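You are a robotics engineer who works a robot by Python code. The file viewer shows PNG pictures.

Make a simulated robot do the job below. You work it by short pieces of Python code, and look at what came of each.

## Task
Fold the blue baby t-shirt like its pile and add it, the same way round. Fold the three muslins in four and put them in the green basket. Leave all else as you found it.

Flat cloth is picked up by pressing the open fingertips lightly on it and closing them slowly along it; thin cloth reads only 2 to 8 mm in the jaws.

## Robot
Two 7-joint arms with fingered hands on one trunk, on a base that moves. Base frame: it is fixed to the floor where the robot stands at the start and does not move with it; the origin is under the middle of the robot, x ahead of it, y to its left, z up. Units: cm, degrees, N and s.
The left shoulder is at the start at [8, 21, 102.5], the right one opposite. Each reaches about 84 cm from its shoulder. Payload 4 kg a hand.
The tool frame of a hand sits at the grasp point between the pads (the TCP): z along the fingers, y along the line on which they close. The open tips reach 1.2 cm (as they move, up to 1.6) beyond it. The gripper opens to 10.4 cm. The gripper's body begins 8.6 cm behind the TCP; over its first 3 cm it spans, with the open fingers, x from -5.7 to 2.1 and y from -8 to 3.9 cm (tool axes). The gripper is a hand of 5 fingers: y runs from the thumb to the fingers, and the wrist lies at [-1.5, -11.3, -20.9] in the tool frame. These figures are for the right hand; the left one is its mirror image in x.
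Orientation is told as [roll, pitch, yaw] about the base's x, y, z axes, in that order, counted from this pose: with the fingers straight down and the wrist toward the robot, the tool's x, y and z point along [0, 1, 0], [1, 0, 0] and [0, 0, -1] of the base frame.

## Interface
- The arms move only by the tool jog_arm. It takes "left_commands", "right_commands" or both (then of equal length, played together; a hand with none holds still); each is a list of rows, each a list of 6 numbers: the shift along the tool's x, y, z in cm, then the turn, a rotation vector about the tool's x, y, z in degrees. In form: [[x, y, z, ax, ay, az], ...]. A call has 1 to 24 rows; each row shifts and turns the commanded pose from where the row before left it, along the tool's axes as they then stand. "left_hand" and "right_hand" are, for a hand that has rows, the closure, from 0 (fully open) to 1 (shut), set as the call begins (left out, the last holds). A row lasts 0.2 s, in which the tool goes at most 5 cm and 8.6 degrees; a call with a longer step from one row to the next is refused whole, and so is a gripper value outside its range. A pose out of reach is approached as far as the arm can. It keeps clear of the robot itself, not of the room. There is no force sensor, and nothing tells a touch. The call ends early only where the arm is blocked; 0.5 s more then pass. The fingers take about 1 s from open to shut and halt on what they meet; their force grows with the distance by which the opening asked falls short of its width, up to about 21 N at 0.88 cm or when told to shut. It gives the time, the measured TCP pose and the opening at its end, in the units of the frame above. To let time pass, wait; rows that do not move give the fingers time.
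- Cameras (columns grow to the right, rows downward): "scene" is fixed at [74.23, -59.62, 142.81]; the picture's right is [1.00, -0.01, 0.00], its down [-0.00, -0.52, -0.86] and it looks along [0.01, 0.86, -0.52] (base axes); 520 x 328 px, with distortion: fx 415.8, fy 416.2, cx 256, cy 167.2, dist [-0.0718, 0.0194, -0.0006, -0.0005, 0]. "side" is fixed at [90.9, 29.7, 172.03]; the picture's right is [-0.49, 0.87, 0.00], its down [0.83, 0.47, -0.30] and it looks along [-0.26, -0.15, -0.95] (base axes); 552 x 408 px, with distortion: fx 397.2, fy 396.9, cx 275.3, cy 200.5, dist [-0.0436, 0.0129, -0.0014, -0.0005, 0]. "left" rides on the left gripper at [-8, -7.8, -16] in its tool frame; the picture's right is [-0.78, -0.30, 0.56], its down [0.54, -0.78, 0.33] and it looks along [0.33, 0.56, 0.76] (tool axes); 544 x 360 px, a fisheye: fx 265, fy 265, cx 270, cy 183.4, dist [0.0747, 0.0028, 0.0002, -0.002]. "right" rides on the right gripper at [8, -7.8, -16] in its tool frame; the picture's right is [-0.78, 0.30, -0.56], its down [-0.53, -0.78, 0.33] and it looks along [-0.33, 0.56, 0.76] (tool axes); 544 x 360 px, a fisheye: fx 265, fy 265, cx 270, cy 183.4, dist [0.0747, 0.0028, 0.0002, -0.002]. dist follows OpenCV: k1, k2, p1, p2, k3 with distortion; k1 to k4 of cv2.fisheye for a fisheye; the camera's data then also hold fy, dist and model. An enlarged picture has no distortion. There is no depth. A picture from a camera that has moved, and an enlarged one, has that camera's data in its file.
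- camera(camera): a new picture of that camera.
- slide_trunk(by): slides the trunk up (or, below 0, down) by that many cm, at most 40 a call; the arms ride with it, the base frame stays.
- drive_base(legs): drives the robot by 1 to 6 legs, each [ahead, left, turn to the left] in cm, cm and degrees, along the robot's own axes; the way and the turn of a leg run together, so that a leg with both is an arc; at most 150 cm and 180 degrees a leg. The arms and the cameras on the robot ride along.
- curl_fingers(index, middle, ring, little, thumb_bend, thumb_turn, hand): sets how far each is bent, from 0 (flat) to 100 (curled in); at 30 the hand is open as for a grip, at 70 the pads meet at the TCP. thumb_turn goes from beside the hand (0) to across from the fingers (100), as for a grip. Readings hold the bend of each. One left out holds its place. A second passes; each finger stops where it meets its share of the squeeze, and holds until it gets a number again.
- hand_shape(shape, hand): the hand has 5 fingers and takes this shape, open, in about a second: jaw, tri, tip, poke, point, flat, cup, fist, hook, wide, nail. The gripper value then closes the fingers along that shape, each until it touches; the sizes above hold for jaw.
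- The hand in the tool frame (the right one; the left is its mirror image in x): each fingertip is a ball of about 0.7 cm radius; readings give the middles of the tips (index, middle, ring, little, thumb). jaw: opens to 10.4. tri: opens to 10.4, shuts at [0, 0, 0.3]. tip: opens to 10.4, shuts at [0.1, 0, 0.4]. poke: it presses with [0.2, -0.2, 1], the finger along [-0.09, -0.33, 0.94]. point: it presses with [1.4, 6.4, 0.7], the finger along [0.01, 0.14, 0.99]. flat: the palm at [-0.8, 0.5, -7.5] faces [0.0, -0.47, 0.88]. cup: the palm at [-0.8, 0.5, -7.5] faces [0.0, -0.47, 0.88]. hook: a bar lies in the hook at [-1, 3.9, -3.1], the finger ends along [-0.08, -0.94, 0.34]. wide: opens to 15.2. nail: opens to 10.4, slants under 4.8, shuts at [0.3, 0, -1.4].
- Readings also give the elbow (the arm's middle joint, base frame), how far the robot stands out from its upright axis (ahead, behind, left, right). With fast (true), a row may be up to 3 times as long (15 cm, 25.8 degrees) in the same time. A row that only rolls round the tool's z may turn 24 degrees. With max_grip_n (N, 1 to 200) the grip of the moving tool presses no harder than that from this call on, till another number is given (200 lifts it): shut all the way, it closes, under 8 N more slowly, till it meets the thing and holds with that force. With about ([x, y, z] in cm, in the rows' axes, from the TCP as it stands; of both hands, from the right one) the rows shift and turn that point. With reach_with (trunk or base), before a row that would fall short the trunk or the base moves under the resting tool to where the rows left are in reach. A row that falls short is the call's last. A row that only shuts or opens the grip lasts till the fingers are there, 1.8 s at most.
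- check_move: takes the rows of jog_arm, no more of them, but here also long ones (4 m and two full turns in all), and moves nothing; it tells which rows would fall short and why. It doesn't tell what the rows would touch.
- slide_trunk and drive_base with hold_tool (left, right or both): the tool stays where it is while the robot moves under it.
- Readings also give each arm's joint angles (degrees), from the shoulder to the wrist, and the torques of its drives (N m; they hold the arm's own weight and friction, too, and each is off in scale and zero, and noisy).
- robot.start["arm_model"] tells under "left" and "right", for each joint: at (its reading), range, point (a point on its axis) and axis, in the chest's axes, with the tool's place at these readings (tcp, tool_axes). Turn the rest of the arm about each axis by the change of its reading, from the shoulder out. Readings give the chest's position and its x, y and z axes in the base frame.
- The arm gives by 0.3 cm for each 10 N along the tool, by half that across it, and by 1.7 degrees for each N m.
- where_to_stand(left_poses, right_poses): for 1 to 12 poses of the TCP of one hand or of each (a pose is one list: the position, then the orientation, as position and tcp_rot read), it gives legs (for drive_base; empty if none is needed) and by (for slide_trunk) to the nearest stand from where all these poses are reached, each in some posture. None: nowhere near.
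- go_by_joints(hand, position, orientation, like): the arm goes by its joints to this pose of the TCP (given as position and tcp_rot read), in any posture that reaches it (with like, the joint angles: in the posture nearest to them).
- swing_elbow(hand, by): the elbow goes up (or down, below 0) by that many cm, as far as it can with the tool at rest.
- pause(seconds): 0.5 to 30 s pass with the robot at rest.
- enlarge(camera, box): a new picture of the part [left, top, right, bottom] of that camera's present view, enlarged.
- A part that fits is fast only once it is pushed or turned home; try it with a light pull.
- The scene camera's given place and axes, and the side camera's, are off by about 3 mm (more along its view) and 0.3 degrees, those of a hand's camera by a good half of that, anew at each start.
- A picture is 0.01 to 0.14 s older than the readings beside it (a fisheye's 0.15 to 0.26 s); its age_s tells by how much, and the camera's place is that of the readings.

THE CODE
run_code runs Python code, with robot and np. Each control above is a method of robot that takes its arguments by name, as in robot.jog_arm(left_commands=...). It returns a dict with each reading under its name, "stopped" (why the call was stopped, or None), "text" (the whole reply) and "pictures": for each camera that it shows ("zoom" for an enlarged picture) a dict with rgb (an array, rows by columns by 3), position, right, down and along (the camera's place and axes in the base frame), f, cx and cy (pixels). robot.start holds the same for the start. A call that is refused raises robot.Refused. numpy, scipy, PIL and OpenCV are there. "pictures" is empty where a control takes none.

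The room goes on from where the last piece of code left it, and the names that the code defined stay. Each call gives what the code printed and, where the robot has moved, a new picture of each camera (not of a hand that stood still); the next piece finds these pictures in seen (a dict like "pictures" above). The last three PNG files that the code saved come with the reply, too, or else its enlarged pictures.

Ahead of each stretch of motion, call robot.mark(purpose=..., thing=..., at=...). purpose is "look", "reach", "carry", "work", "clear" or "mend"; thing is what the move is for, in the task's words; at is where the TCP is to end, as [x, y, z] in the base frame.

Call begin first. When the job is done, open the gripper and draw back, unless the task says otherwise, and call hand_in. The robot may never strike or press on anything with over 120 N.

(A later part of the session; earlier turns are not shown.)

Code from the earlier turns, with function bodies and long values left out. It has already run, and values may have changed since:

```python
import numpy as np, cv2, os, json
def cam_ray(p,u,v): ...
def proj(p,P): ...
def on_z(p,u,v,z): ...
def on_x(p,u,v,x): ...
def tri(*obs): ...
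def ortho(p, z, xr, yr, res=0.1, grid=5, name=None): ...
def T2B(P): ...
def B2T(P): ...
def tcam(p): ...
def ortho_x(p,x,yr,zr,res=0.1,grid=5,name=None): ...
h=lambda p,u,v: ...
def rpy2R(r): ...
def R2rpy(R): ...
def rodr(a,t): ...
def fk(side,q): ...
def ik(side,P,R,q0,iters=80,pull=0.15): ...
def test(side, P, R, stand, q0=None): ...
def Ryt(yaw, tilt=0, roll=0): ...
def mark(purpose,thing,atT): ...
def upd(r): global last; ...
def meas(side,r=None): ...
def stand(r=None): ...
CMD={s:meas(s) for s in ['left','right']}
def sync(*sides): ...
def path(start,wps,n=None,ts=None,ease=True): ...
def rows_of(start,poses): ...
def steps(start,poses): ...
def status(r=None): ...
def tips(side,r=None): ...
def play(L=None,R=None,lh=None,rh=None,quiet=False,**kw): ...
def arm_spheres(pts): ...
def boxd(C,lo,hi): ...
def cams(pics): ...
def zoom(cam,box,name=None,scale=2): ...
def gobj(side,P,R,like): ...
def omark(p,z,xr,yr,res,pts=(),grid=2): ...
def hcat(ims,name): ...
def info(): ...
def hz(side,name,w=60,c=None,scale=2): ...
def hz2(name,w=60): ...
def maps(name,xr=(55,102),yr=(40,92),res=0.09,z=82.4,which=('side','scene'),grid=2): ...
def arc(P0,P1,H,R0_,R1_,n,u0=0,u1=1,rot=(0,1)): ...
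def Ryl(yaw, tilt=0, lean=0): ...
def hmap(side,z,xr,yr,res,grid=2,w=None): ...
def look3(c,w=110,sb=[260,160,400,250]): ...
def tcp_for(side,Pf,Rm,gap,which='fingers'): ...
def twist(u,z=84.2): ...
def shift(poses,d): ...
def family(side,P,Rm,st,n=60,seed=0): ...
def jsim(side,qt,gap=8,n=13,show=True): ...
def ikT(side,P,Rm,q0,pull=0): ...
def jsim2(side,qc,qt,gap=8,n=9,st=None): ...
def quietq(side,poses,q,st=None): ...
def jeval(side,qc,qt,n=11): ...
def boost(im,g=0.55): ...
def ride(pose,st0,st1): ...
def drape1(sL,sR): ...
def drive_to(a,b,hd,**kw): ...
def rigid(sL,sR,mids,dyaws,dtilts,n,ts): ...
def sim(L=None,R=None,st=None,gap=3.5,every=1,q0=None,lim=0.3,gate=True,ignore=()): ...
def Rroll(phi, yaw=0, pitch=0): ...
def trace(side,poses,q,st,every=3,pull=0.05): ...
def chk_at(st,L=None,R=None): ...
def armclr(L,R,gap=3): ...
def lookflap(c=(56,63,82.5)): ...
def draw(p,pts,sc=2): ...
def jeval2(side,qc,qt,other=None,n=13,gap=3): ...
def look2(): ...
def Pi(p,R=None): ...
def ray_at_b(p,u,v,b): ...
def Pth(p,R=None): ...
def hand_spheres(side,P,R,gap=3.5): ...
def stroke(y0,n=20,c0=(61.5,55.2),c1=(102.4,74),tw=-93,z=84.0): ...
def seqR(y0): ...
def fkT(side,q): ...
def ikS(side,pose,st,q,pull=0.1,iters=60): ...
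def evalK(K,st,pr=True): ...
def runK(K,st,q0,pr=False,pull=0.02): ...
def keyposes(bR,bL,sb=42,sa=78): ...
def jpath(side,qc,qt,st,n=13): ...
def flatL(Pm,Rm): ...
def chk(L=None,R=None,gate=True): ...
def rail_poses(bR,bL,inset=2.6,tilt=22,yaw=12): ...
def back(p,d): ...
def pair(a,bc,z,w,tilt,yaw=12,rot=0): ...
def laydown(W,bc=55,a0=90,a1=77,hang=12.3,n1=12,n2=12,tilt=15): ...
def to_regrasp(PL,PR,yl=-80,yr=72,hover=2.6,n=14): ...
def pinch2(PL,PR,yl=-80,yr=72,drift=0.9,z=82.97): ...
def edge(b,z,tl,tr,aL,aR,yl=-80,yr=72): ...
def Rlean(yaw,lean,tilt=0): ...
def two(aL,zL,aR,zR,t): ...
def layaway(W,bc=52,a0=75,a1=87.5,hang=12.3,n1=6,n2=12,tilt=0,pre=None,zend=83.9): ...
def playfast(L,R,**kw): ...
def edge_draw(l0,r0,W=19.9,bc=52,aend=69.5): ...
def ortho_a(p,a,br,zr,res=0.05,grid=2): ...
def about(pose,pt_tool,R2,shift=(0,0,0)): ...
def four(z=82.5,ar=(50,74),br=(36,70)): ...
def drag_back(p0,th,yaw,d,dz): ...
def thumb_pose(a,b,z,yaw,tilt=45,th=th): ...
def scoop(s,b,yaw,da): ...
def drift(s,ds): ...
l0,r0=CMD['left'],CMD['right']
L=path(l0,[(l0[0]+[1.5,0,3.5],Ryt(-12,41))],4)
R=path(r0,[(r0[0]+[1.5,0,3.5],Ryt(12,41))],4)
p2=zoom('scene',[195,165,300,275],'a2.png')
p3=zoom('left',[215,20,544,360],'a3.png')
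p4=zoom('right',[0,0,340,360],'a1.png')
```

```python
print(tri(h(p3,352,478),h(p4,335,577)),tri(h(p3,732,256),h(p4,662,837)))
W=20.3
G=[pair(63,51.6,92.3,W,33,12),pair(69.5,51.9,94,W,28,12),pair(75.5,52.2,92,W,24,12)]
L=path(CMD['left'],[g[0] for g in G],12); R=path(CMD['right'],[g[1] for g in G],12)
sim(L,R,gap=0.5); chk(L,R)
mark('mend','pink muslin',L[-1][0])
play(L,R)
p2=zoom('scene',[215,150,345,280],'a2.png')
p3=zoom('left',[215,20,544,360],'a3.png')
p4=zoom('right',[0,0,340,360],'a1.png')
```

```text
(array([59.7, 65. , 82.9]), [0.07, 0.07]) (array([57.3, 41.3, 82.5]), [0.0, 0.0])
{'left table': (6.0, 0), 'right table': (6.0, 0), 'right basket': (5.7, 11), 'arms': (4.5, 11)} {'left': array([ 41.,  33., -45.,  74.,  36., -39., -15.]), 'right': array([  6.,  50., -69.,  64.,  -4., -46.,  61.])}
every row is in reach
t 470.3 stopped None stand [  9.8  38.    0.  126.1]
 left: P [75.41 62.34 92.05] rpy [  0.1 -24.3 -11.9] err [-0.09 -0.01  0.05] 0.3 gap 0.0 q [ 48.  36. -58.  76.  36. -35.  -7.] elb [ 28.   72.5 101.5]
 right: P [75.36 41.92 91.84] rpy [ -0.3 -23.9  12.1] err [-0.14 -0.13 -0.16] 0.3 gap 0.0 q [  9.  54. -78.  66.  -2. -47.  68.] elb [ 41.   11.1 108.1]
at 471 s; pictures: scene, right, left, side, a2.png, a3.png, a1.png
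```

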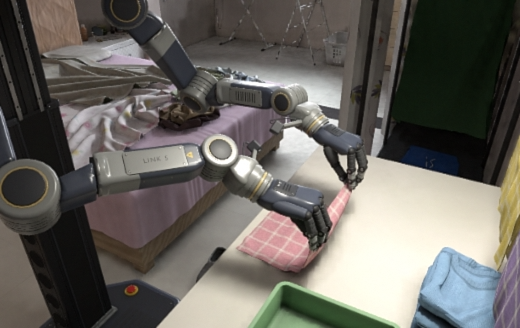

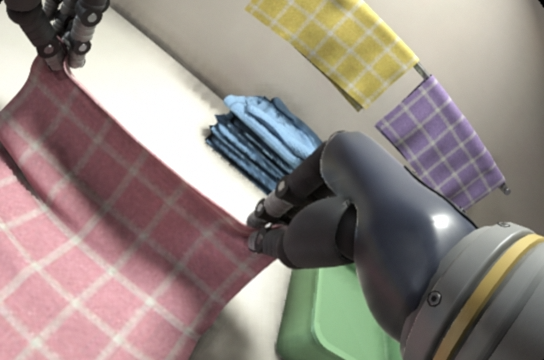

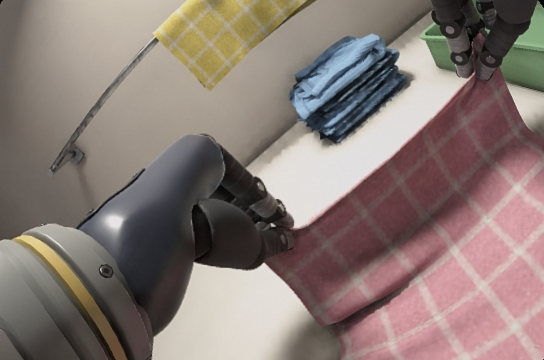

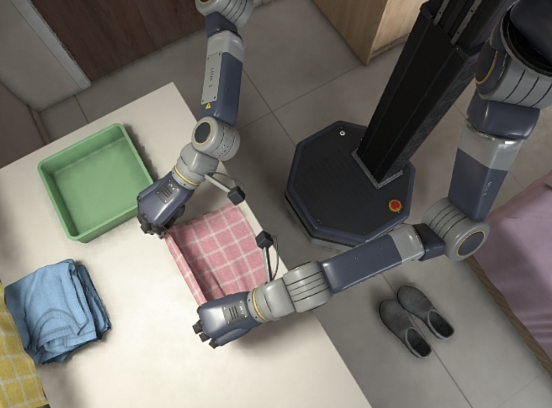

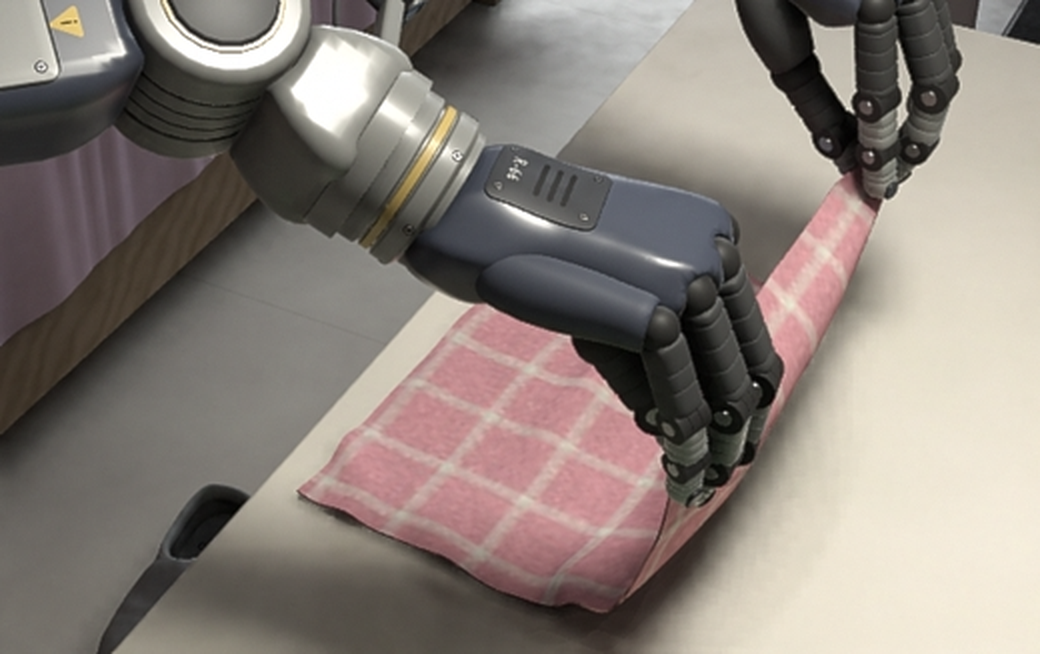

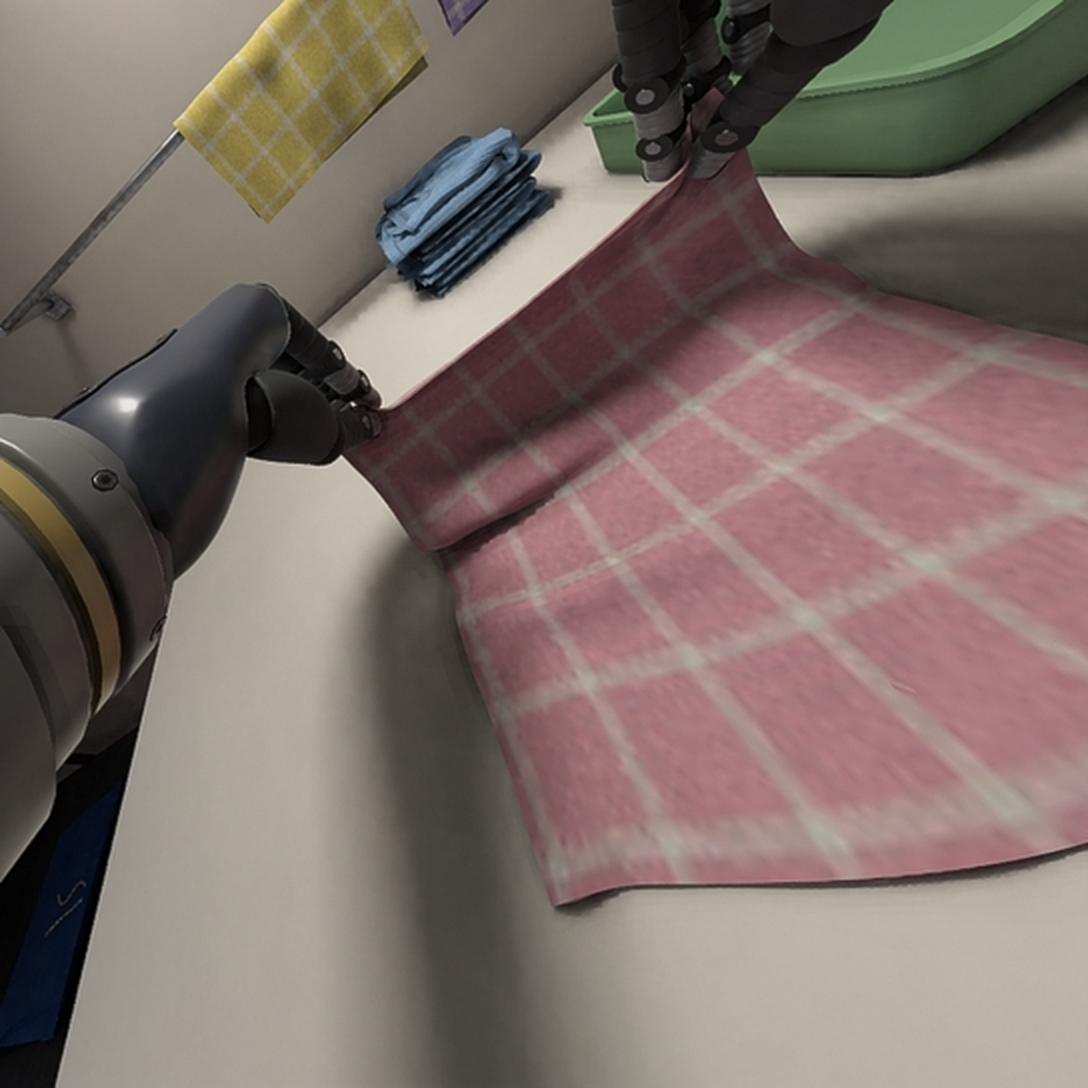

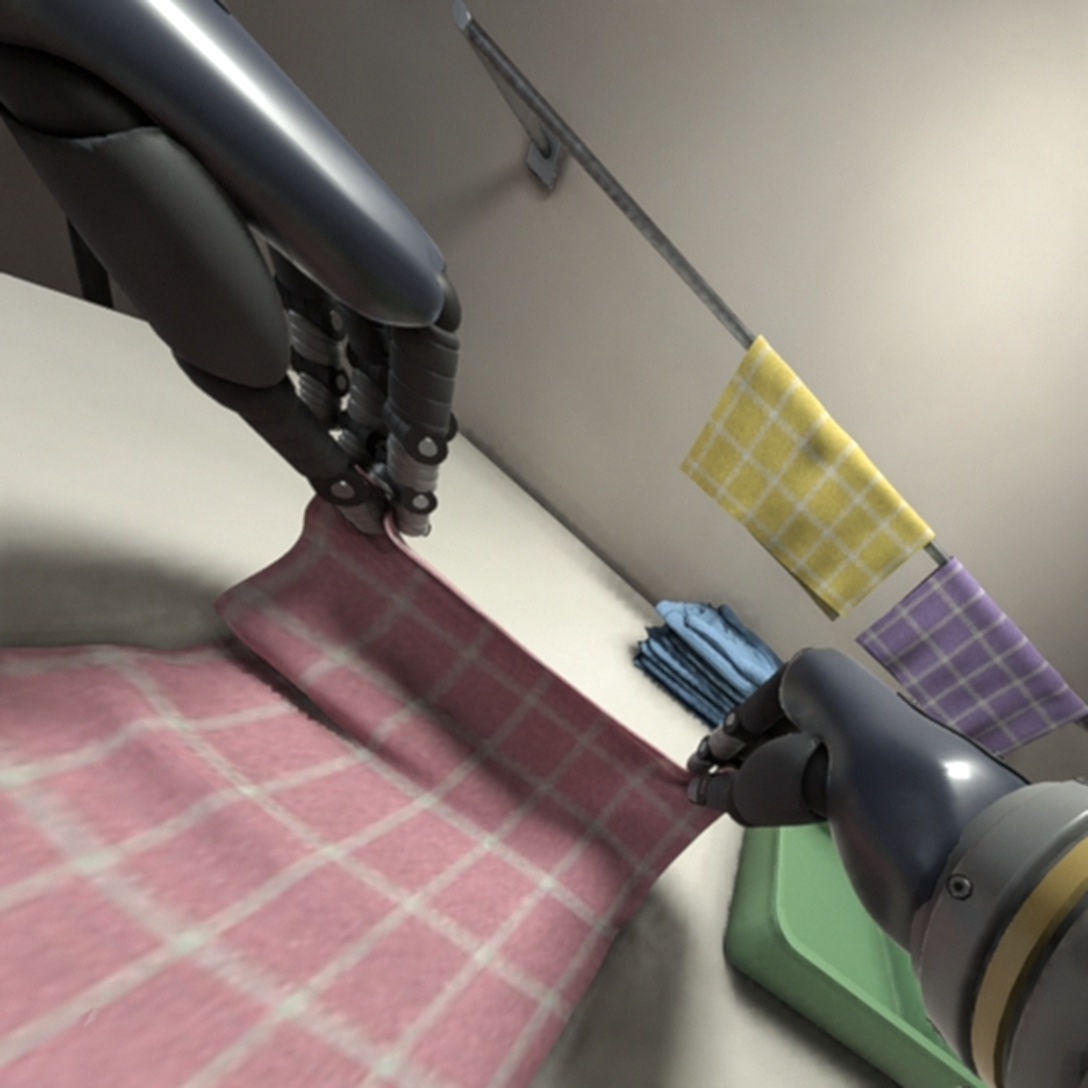

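```python
G=[pair(76.3,52.6,93.0,W,24,12,-7),pair(71,52.9,92.8,W,27,12,-6),pair(65,53,90.2,W,33,12,-6),pair(61.6,53,86.8,W,38,12,-6)]
L=path(CMD['left'],[G[0][0]],3); R=path(CMD['right'],[G[0][1]],3)
L+=path(L[-1],[g[0] for g in G[1:]],13); R+=path(R[-1],[g[1] for g in G[1:]],13)
sim(L,R,gap=0.5); chk(L,R)
mark('mend','pink muslin',L[-1][0])
play(L,R)
p2=zoom('scene',[205,165,325,280],'a2.png')
p3=zoom('left',[215,20,544,360],'a3.png')
p4=zoom('right',[0,0,340,360],'a1.png')
```

```text
{'left table': (4.4, 15), 'right table': (4.4, 15), 'right basket': (6.0, 0), 'arms': (4.5, 2)} {'left': array([ 71.,  -1., -43.,  87.,  72., -46., -80.]), 'right': array([ 19.,  20., -85.,  81., -56., -57.,  88.])}
every row is in reach
t 479.1 stopped None stand [  9.7  37.9   0.  126. ]
 left: P [62.55 63.05 86.72] rpy [ -0.3 -38.2 -17.8] err [-0.11 -0.05 -0.08] 0.3 gap 0.0 q [101.  -4. -71.  88.  70. -49. -82.] elb [16.1 55.7 96.1]
 right: P [60.44 42.8  86.75] rpy [ -0.2 -38.1   6.2] err [-0.1  -0.11 -0.05] 0.2 gap 0.0 q [ 18.  32. -99.  82. -46. -67.  97.] elb [ 32.4  10.  100.7]
at 479 s; pictures: scene, right, left, side, a2.png, a3.png, a1.png
```

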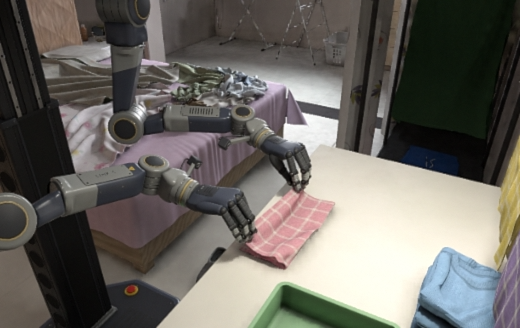

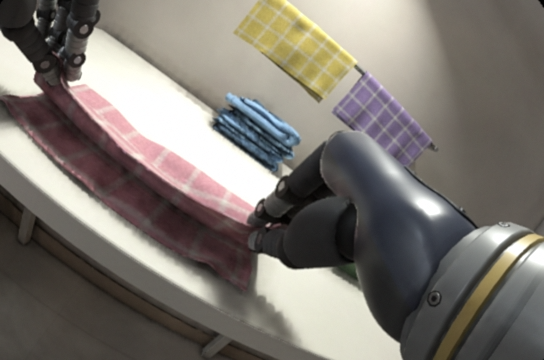

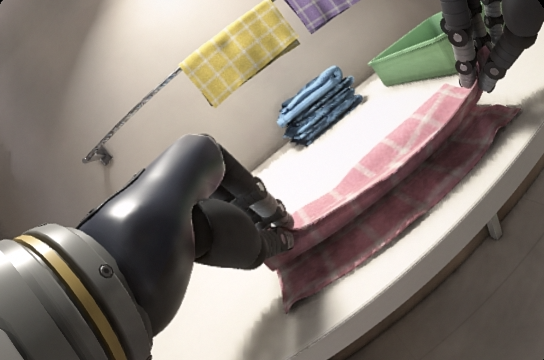

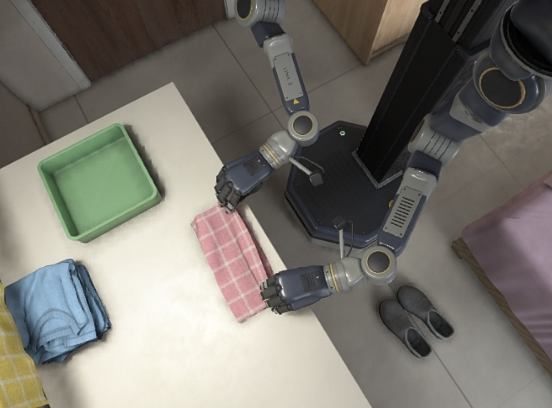

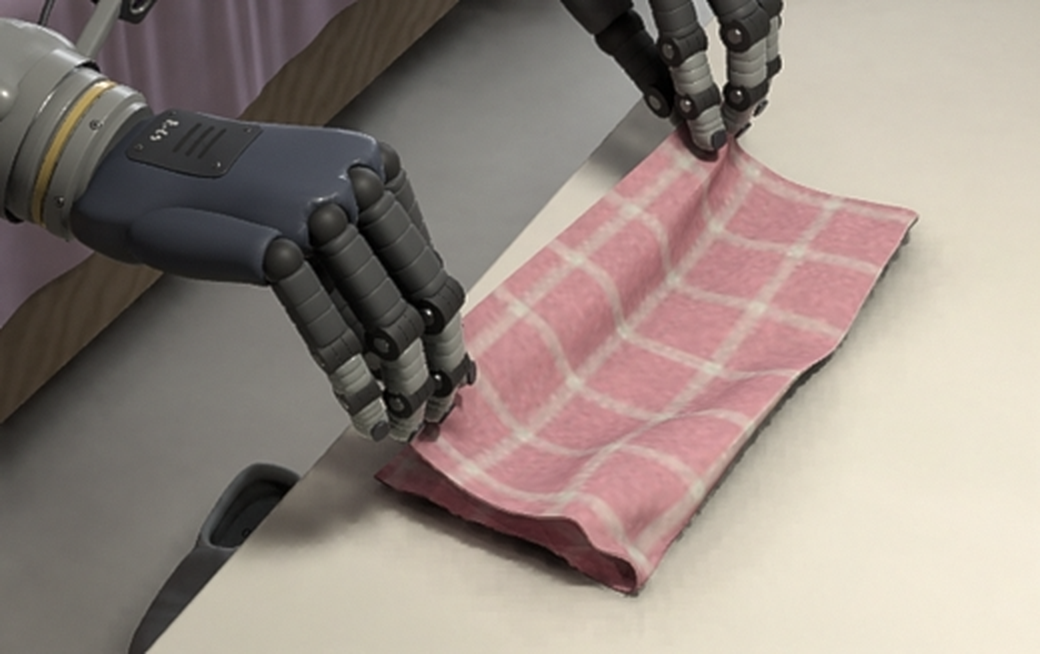

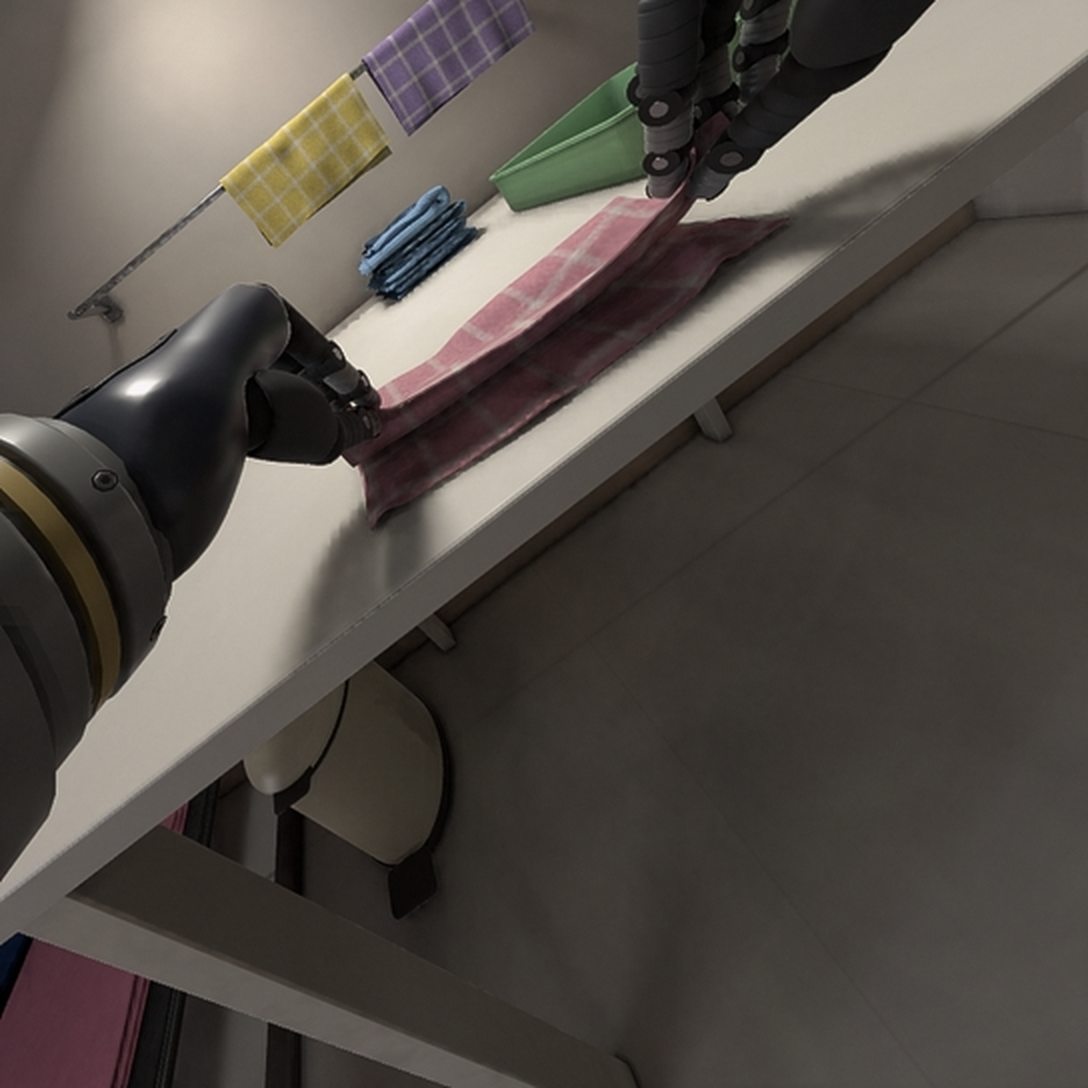

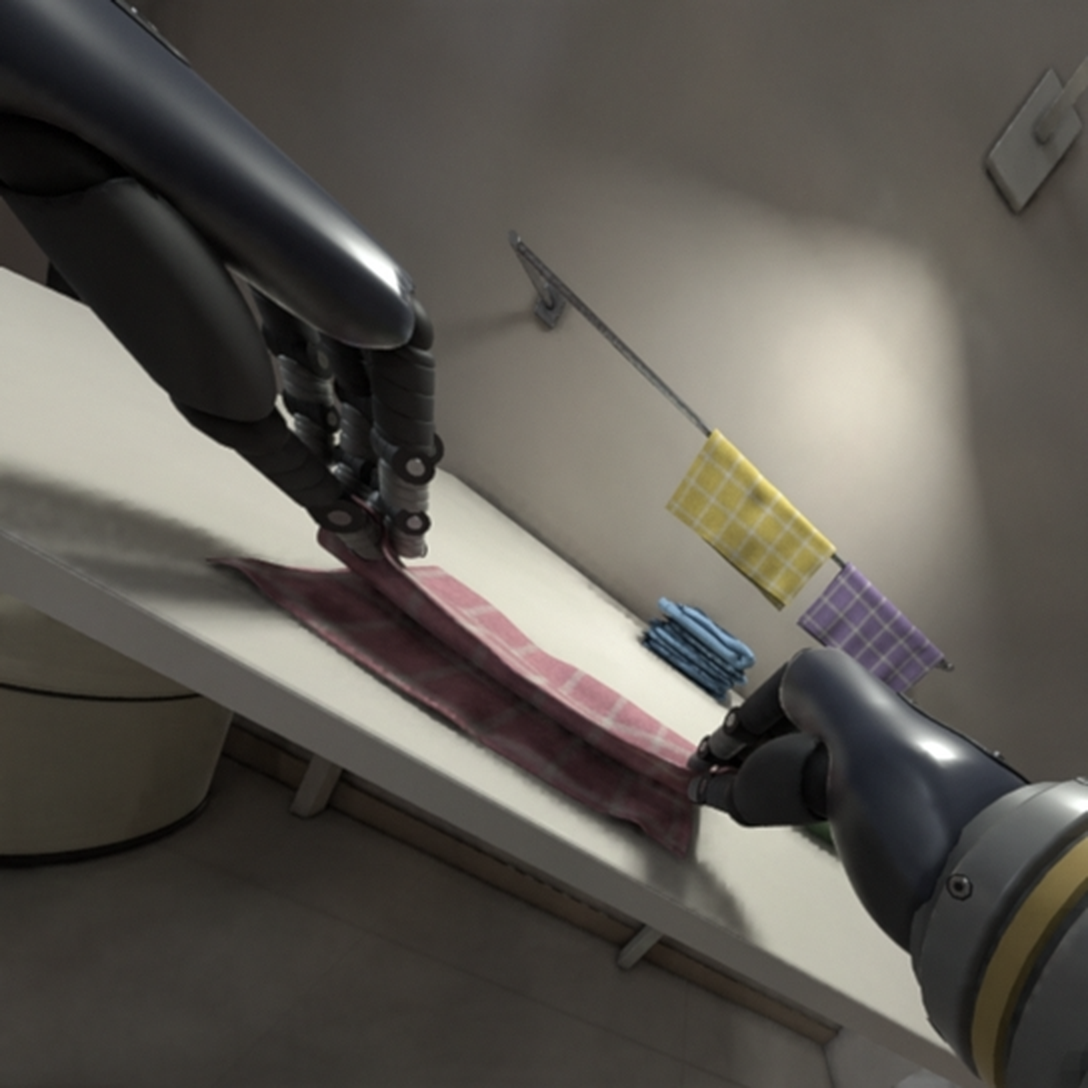

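```python
cl=tri(h(p3,373,526),h(p4,208,562)); cr=tri(h(p3,790,220),h(p4,685,857)); print(cl,cr)
print('fold',on_z(*h(p2,917,215),82.6).round(1),on_z(*h(p2,638,585),82.6).round(1), 'top corners',tri(h(p3,355,465),h(p4,318,540)))
cl,cr=cl[0],cr[0]; c=(cl+cr)/2; rot=np.degrees(np.arctan2(-(cl[0]-cr[0]),cl[1]-cr[1])); print(c,rot)
g=pair(c[0]+1.2,c[1]-0.1,84.0,W,34,12,rot)
eL=(g[0][0],Ryt(-9,34)); eR=(g[1][0],Ryt(10,34))
L=path(CMD['left'],[eL],5); R=path(CMD['right'],[eR],5)
print(eL[0],eR[0])
sim(L,R,gap=0.5); chk(L,R)
```

```text
(array([59.4, 65.7, 82.7]), [0.18, 0.18]) (array([59.3, 41. , 82. ]), [0.02, 0.02])
fold [71.1 66.1 82.6] [70.  40.2 82.6] top corners (array([62. , 64.9, 84.6]), [0.01, 0.01])
[59.4 53.4 82.3] -0.27835787239162185
[60.6 63.4 84. ] [60.5 43.1 84. ]
{'left margin': (23.4, 0), 'left table': (1.9, 4), 'right table': (1.9, 4), 'arms': (3.8, 4)} {'left': array([ 68.,  -9., -38.,  90.,  63., -39., -77.]), 'right': array([ 21.,  25., -92.,  79., -49., -55.,  90.])}
every row is in reach
at 479 s; pictures: scene, side
```

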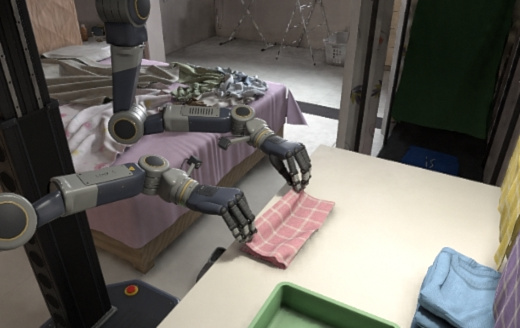

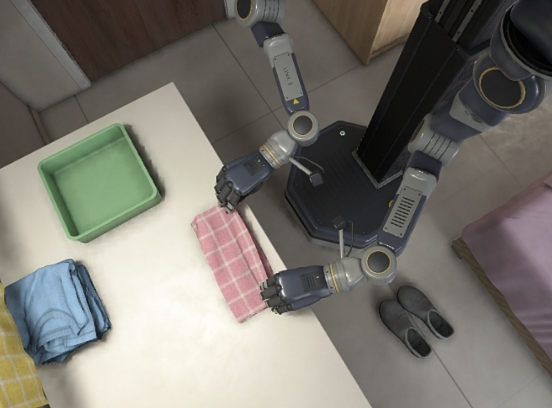

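```python
eL=(np.array([60.3,63.5,84.4]),Ryt(-9,34)); eR=(np.array([60.2,43.2,84.5]),Ryt(10,34))
L=path(CMD['left'],[eL],5); R=path(CMD['right'],[eR],5)
off=[(0,0,0.1),(0,0,0.2),(-0.6,0,0.3),(-1.6,0,0.45),(-2.6,0,1.0),(-3.0,0,2.2)]
L2=[(eL[0]+np.array(o)+[0,-0.3*i,0]*np.array(i>3),Ryt(-9+0.6*i,34-(i>3)*3*(i-3))) for i,o in enumerate(off)]; R2=[(eR[0]+np.array(o),Ryt(10,34-(i>3)*3*(i-3))) for i,o in enumerate(off)]
L2=[(eL[0]+np.array(o),Ryt(-9+0.8*i,34-max(0,i-3)*3)) for i,o in enumerate(off)]
sim(L+L2,R+R2,gap=1.6); chk(L+L2,R+R2)
mark('mend','pink muslin',eL[0])
play(L,R,quiet=True)
mark('clear','pink muslin',L2[-1][0])
play(L2,R2,lh=0.88,rh=0.88)
p2=zoom('scene',[205,165,325,280],'a2.png')
p3=zoom('left',[215,20,544,360],'a3.png')
p4=zoom('right',[0,0,340,360]); ps=zoom('side',[170,185,300,335],'a1.png')
```

```text
{'left margin': (23.4, 0), 'left table': (2.1, 4), 'right table': (2.2, 4), 'arms': (2.4, 10)} {'left': array([ 60., -15., -30., 103.,  43., -43., -59.]), 'right': array([ 24.,  17., -86.,  90., -42., -57.,  70.])}
every row is in reach
t 482.9 stopped None stand [  9.7  37.9   0.  126.1]
 left: P [57.17 63.32 86.52] rpy [ -0.1 -28.2  -5. ] err [-0.13 -0.18 -0.08] 0.2 gap 1.62 q [ 86. -22. -46. 104.  43. -50. -70.] elb [15.2 46.4 99. ]
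 right: P [57.08 43.14 86.75] rpy [ -0.2 -28.1  10.4] err [-0.12 -0.06  0.05] 0.4 gap 1.82 q [  23.   32. -101.   91.  -33.  -66.   84.] elb [ 31.8   8.2 100.8]
at 483 s; pictures: scene, right, left, side, a2.png, a3.png, a1.png
```

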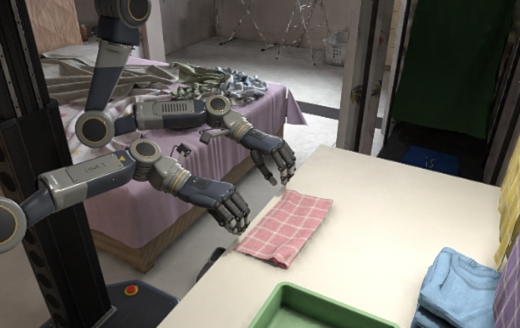

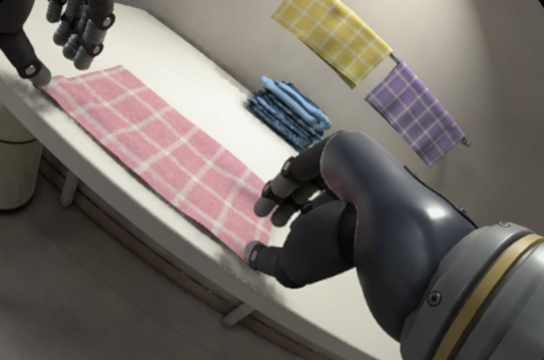

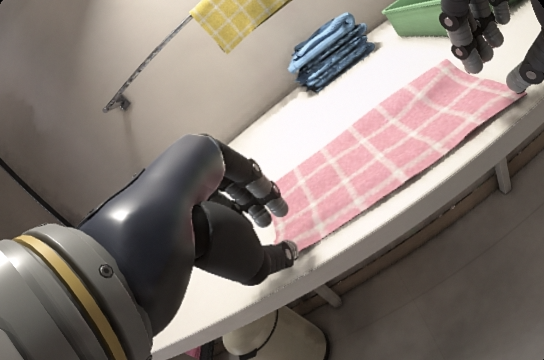

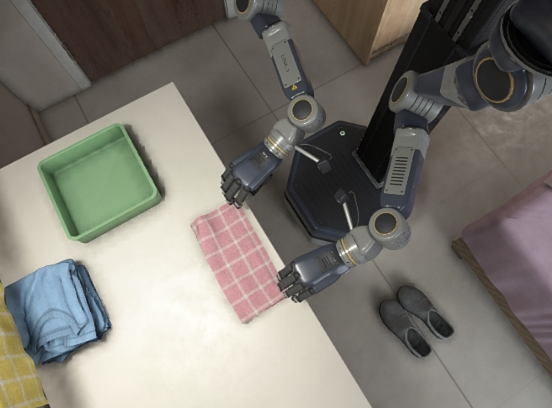

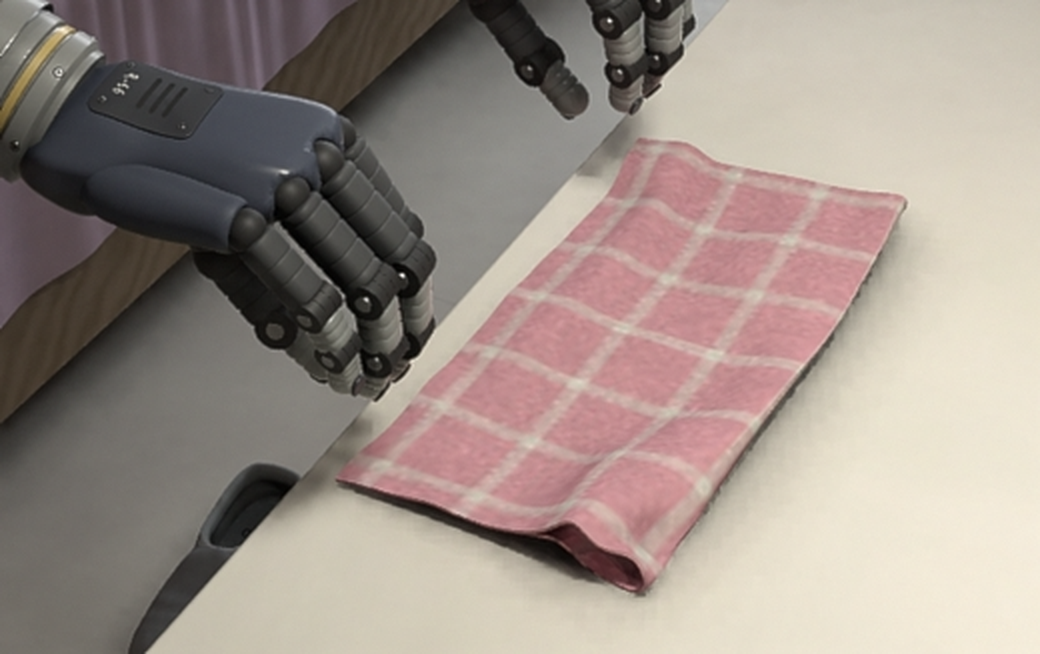

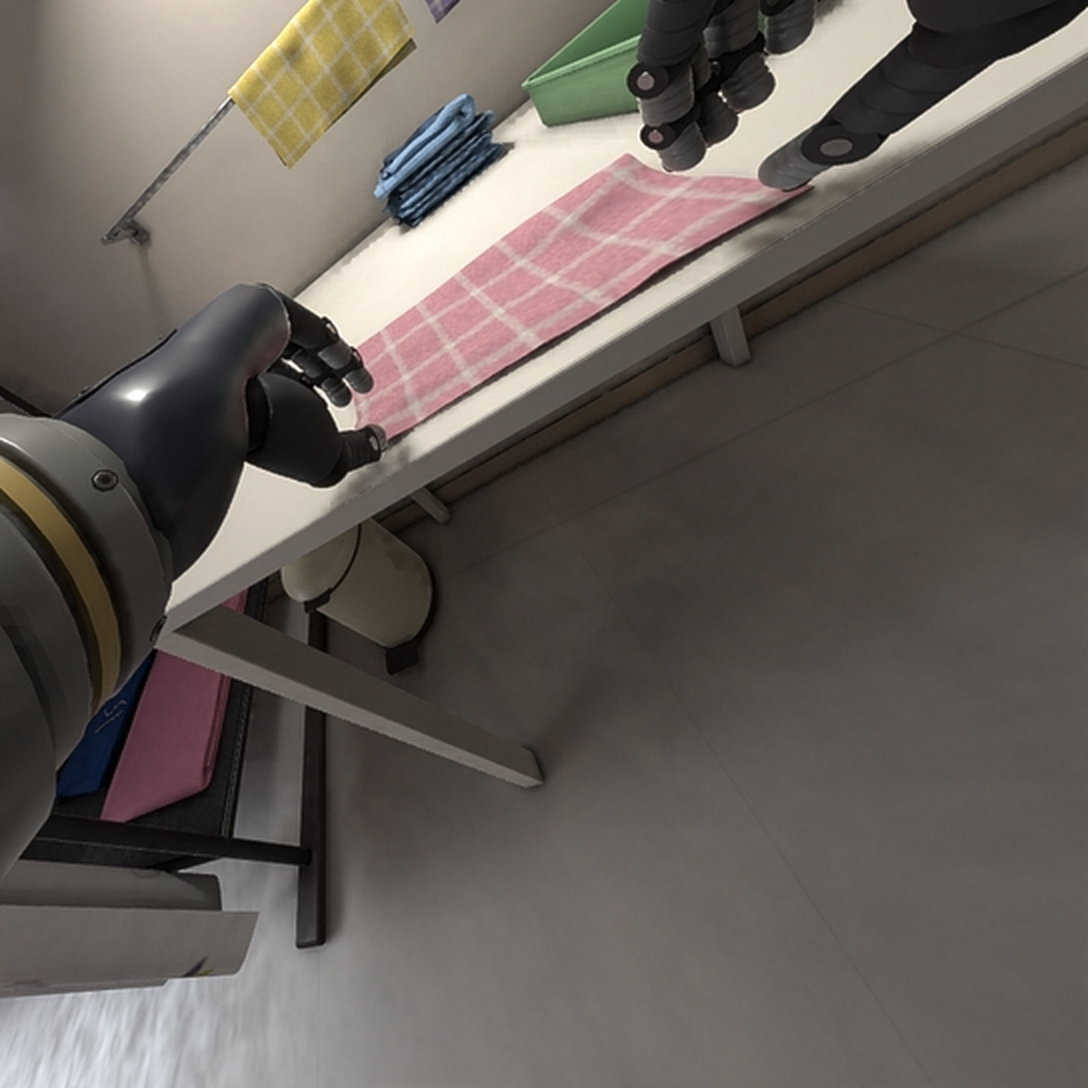

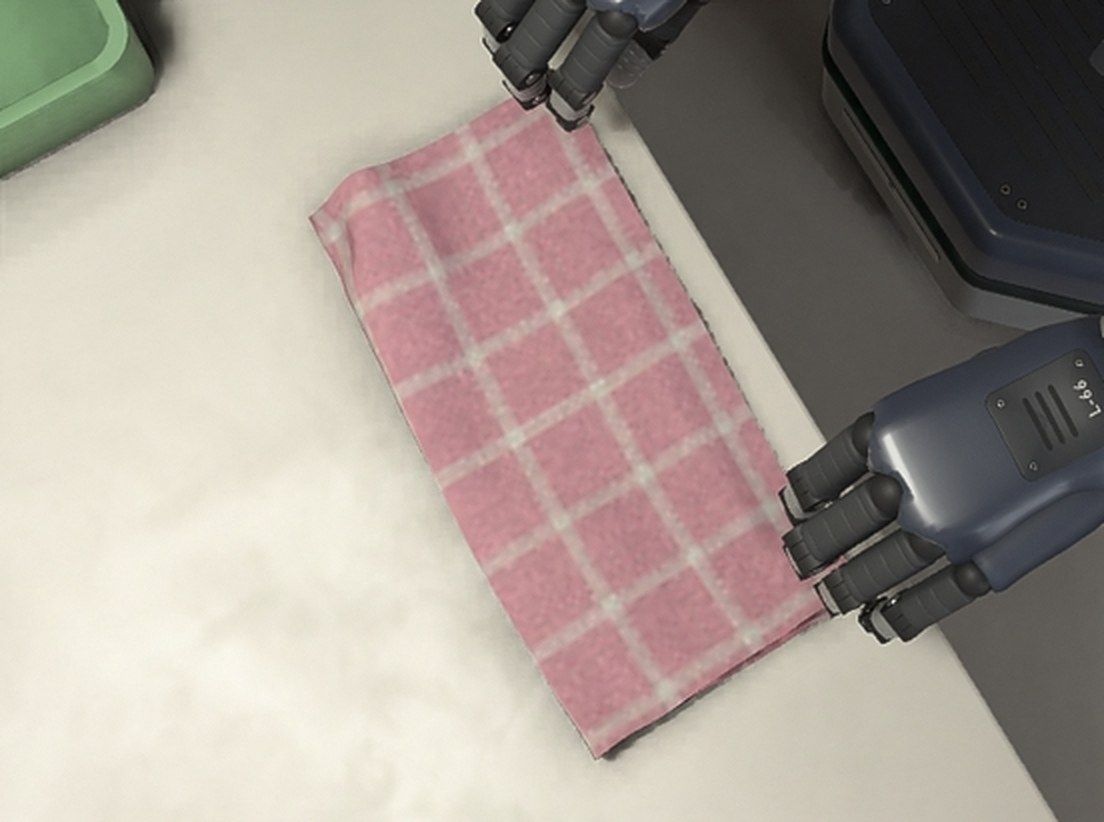

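```python
four(82.6,(52,76),(36,70))
def hclr(pl,pr,gaps=(6,3,0.3)):
    out=[]
    for g in gaps:
        A,ra=hand_spheres('left',*pl,g); B,rb=hand_spheres('right',*pr,g)
        out.append((np.linalg.norm(A[:,None]-B[None],axis=2)-ra[:,None]-rb[None]).min())
    return min(out)
for yl,yr in [(-80,72),(-85,75),(-90,80),(-75,70),(-70,65),(-80,80),(-80,60),(-70,80),(-90,70),(-65,55)]:
    row=[]
    for roll in (0,5):
        for sp in (7.5,8.2,9):
            pl=(np.array([60+sp,52,83.]),rodr([0,1,0],np.radians(roll))@Ryt(yl,0)); pr=(np.array([60,52,83.]),rodr([0,1,0],np.radians(-roll))@Ryt(yr,0))
            row.append(round(hclr(pl,pr),1))
    print(yl,yr,row)
```

```text
-80 72 [np.float64(-0.3), np.float64(0.3), np.float64(1.0), np.float64(0.5), np.float64(1.0), np.float64(1.6)]
-85 75 [np.float64(-0.3), np.float64(0.3), np.float64(1.0), np.float64(0.8), np.float64(1.3), np.float64(2.0)]
-90 80 [np.float64(-0.2), np.float64(0.4), np.float64(1.1), np.float64(1.1), np.float64(1.7), np.float64(2.4)]
-75 70 [np.float64(-0.4), np.float64(0.2), np.float64(0.7), np.float64(0.3), np.float64(0.7), np.float64(1.3)]
-70 65 [np.float64(-0.4), np.float64(0.1), np.float64(0.6), np.float64(0.3), np.float64(0.6), np.float64(1.1)]
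-80 80 [np.float64(-0.4), np.float64(0.2), np.float64(0.9), np.float64(0.5), np.float64(1.0), np.float64(1.7)]
-80 60 [np.float64(-0.6), np.float64(0.1), np.float64(0.9), np.float64(0.9), np.float64(1.4), np.float64(1.9)]
-70 80 [np.float64(-0.9), np.float64(-0.4), np.float64(0.3), np.float64(-0.2), np.float64(0.3), np.float64(1.0)]
-90 70 [np.float64(-0.6), np.float64(0.0), np.float64(0.8), np.float64(0.8), np.float64(1.4), np.float64(2.2)]
-65 55 [np.float64(-0.5), np.float64(0.0), np.float64(0.7), np.float64(-0.0), np.float64(0.6), np.float64(1.3)]
at 483 s; pictures: o.png
```

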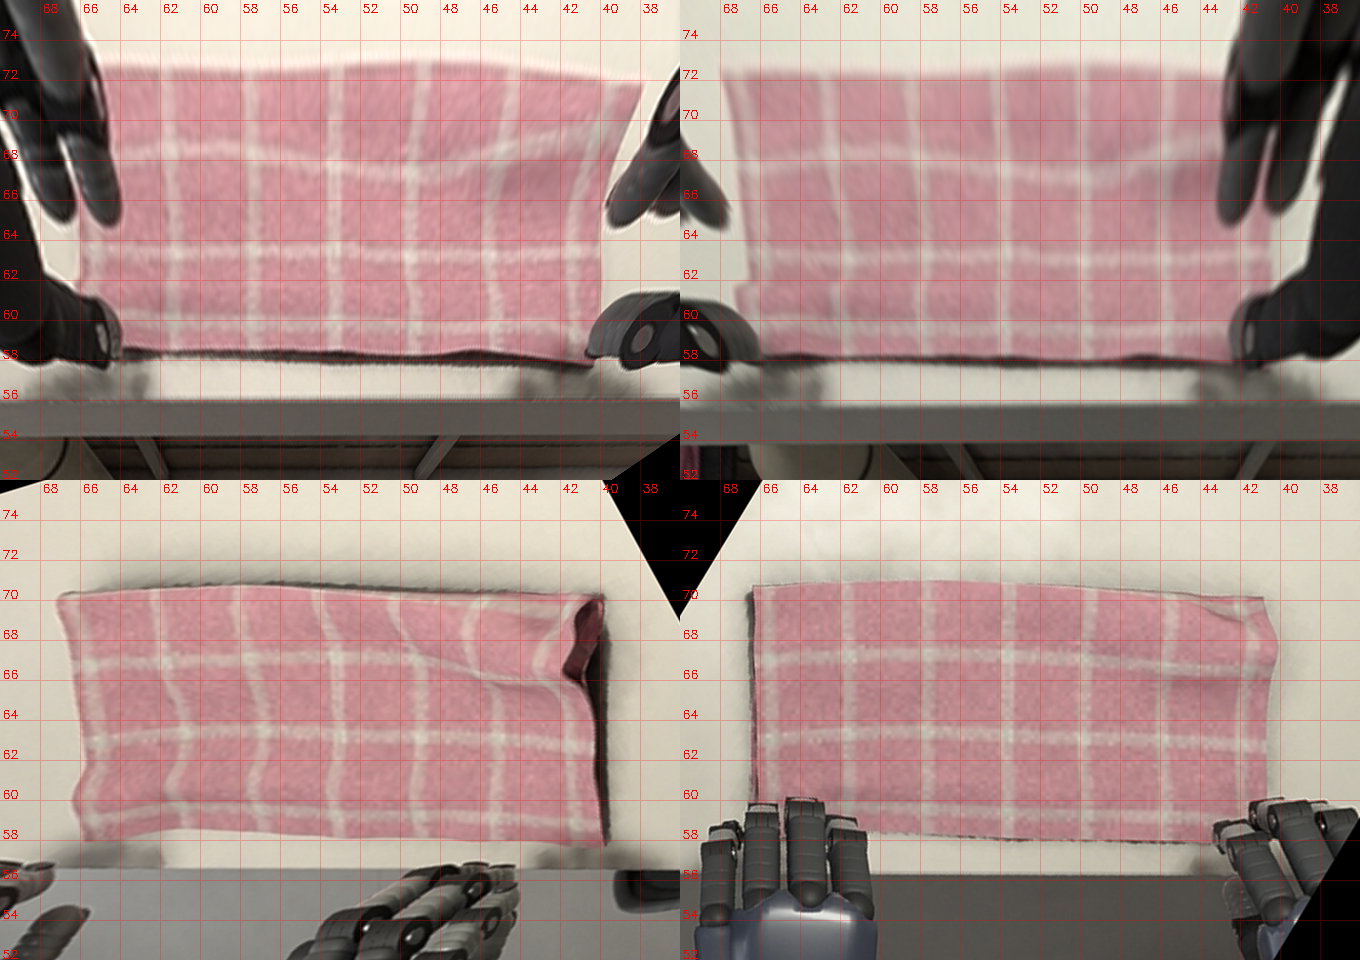

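```python
def Rr_(yaw,roll,tilt=0): return rodr([0,1,0],np.radians(roll))@Ryt(yaw,tilt)
eL=(np.array([69.3,53.4,85.0]),Rr_(-87,3)); eR=(np.array([61.0,53.4,85.0]),Rr_(79,-3))
L=path(CMD['left'],[((62,63.5,88.3),Ryt(-14,16)),((68,62,88.5),Ryt(-42,5)),((70,57.5,87.5),Rr_(-72,3)),eL],18)
R=path(CMD['right'],[((58.5,42.5,88.3),Ryt(20,16)),((59.5,44,88.5),Ryt(42,5)),((60.3,48.5,87.5),Rr_(66,-3)),eR],18)
sim(L,R,gap=6); chk(L,R)
mark('reach','pink muslin',eL[0]-[0,0,2])
play(L,R,lh=0.6,rh=0.6)
print(tips('left').round(1),tips('right').round(1))
p2=zoom('scene',[215,160,335,280],'a2.png')
```

```text
{'left margin': (21.7, 17), 'left elbowbend': (23.7, 17), 'left table': (5.0, 17), 'right table': (5.1, 17), 'arms': (1.3, 17)} {'left': array([ 17.,  62., -54.,  24.,  85., -79., -91.]), 'right': array([ -5.,  59., -77.,  49.,  76., -45., -35.])}
every row is in reach
t 487.7 stopped None stand [  9.9  38.    0.  126.1]
 left: P [69.26 53.18 85.01] rpy [ -3.    0.1 -87. ] err [-0.04 -0.22  0.01] 0.1 gap 6.24 q [ 18.  62. -57.  28.  86. -78. -89.] elb [ 41.2  68.8 110.6]
 right: P [60.89 53.38 84.87] rpy [-2.7 -0.3 79.1] err [-0.11 -0.02 -0.13] 0.4 gap 6.12 q [ -3.  66. -92.  51.  89. -39. -33.] elb [ 45.   16.4 113.8]
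[[68.8 49.3 84.6]
 [70.6 49.5 84.6]
 [72.3 49.6 84.7]
 [73.6 49.4 86. ]
 [69.  57.1 84.7]] [[61.  57.1 84.4]
 [62.7 56.9 84.5]
 [64.3 56.6 85.1]
 [65.7 56.5 86.2]
 [60.2 49.6 84.5]]
at 488 s; pictures: scene, right, left, side, a2.png
```

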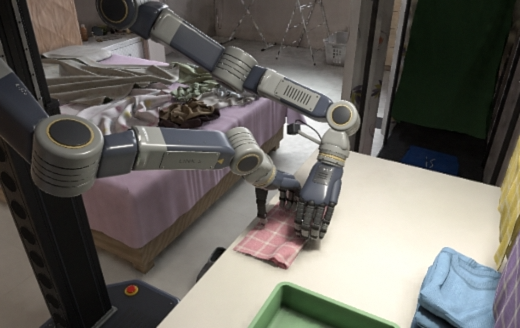

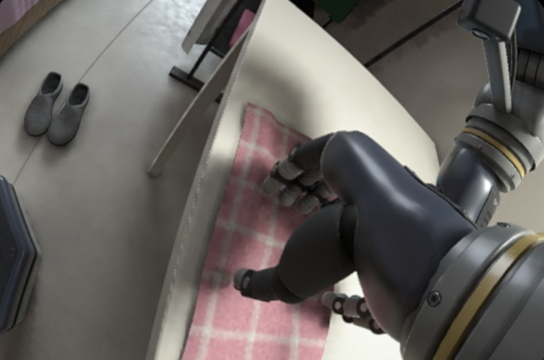

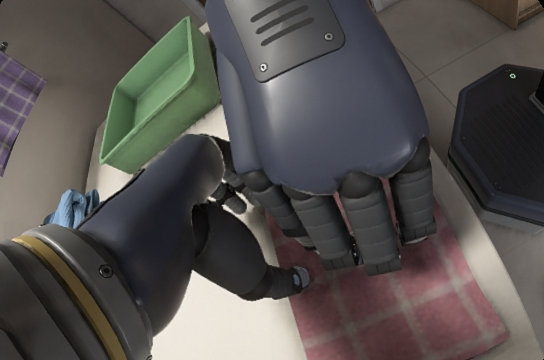

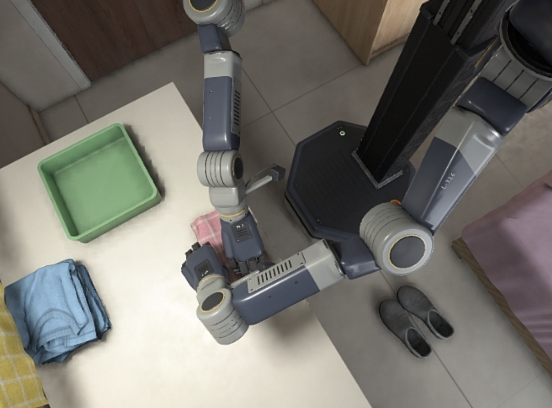

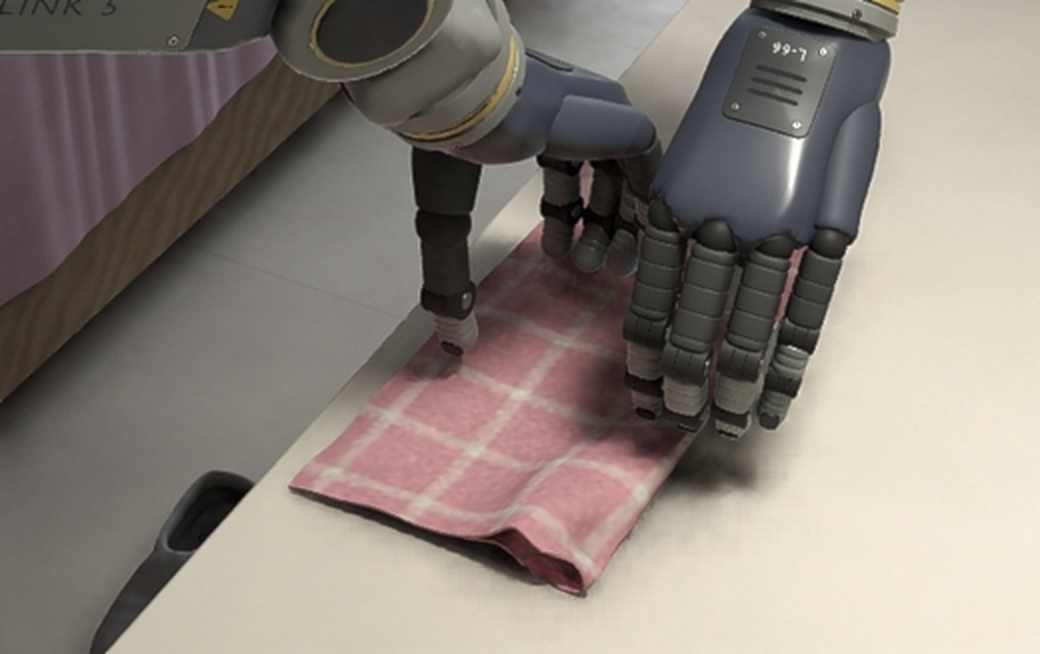

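```python
pL=(np.array([69.2,53.55,82.9]),eL[1]); pR=(np.array([61.0,53.4,83.0]),eR[1])
L=path(CMD['left'],[pL],4); R=path(CMD['right'],[pR],4)
chk(L,R)
mark('reach','pink muslin',pL[0])
play(L,R,quiet=True)
print(tips('left').round(1),tips('right').round(1))
mark('work','pink muslin',pL[0]+[0,0,4.5])
play([pL]*8,[pR]*8,lh=1.0,rh=1.0,max_grip_n=7,quiet=True)
print(tips('left').round(1),tips('right').round(1))
ds=(0.3,0.8,1.5,2.4,3.4,4.5)
play([(pL[0]+[0,0,d],pL[1]) for d in ds],[(pR[0]+[0,0,d],pR[1]) for d in ds],max_grip_n=10)
p2=zoom('scene',[215,160,335,280],'a2.png')
p4=zoom('right',[130,80,340,360],'a1.png')
p3=zoom('left',[250,150,544,360],'a3.png')
```

```text
every row is in reach
[[68.7 49.4 82.9]
 [70.5 49.6 82.9]
 [72.2 49.7 83. ]
 [73.6 49.5 84.3]
 [68.9 57.2 82.9]] [[61.  57.1 82.9]
 [62.6 56.9 83. ]
 [64.3 56.6 83.6]
 [65.7 56.5 84.7]
 [60.3 49.5 82.9]]
[[68.6 52.3 82.9]
 [70.3 52.2 82.8]
 [72.  52.8 83.1]
 [73.6 52.6 84.3]
 [68.9 55.  82.9]] [[60.6 54.6 82.8]
 [62.1 53.9 83. ]
 [63.8 53.6 83.3]
 [65.3 54.2 84.6]
 [60.6 51.2 83. ]]
t 492.7 stopped None stand [  9.9  38.2   0.  126.1]
 left: P [68.95 53.48 87.5 ] rpy [ -3.    0.3 -86.9] err [-0.25 -0.07  0.1 ] 0.2 gap 0.0 q [ 22.  62. -60.  34.  88. -80. -84.] elb [ 41.2  70.2 110.8]
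 right: P [60.88 53.42 87.35] rpy [-2.9 -0.3 79.3] err [-0.12  0.02 -0.15] 0.4 gap 0.0 q [ -2.  69. -92.  54.  89. -40. -30.] elb [ 45.4  15.9 115.3]
at 493 s; pictures: scene, right, left, side, a2.png, a1.png, a3.png
```

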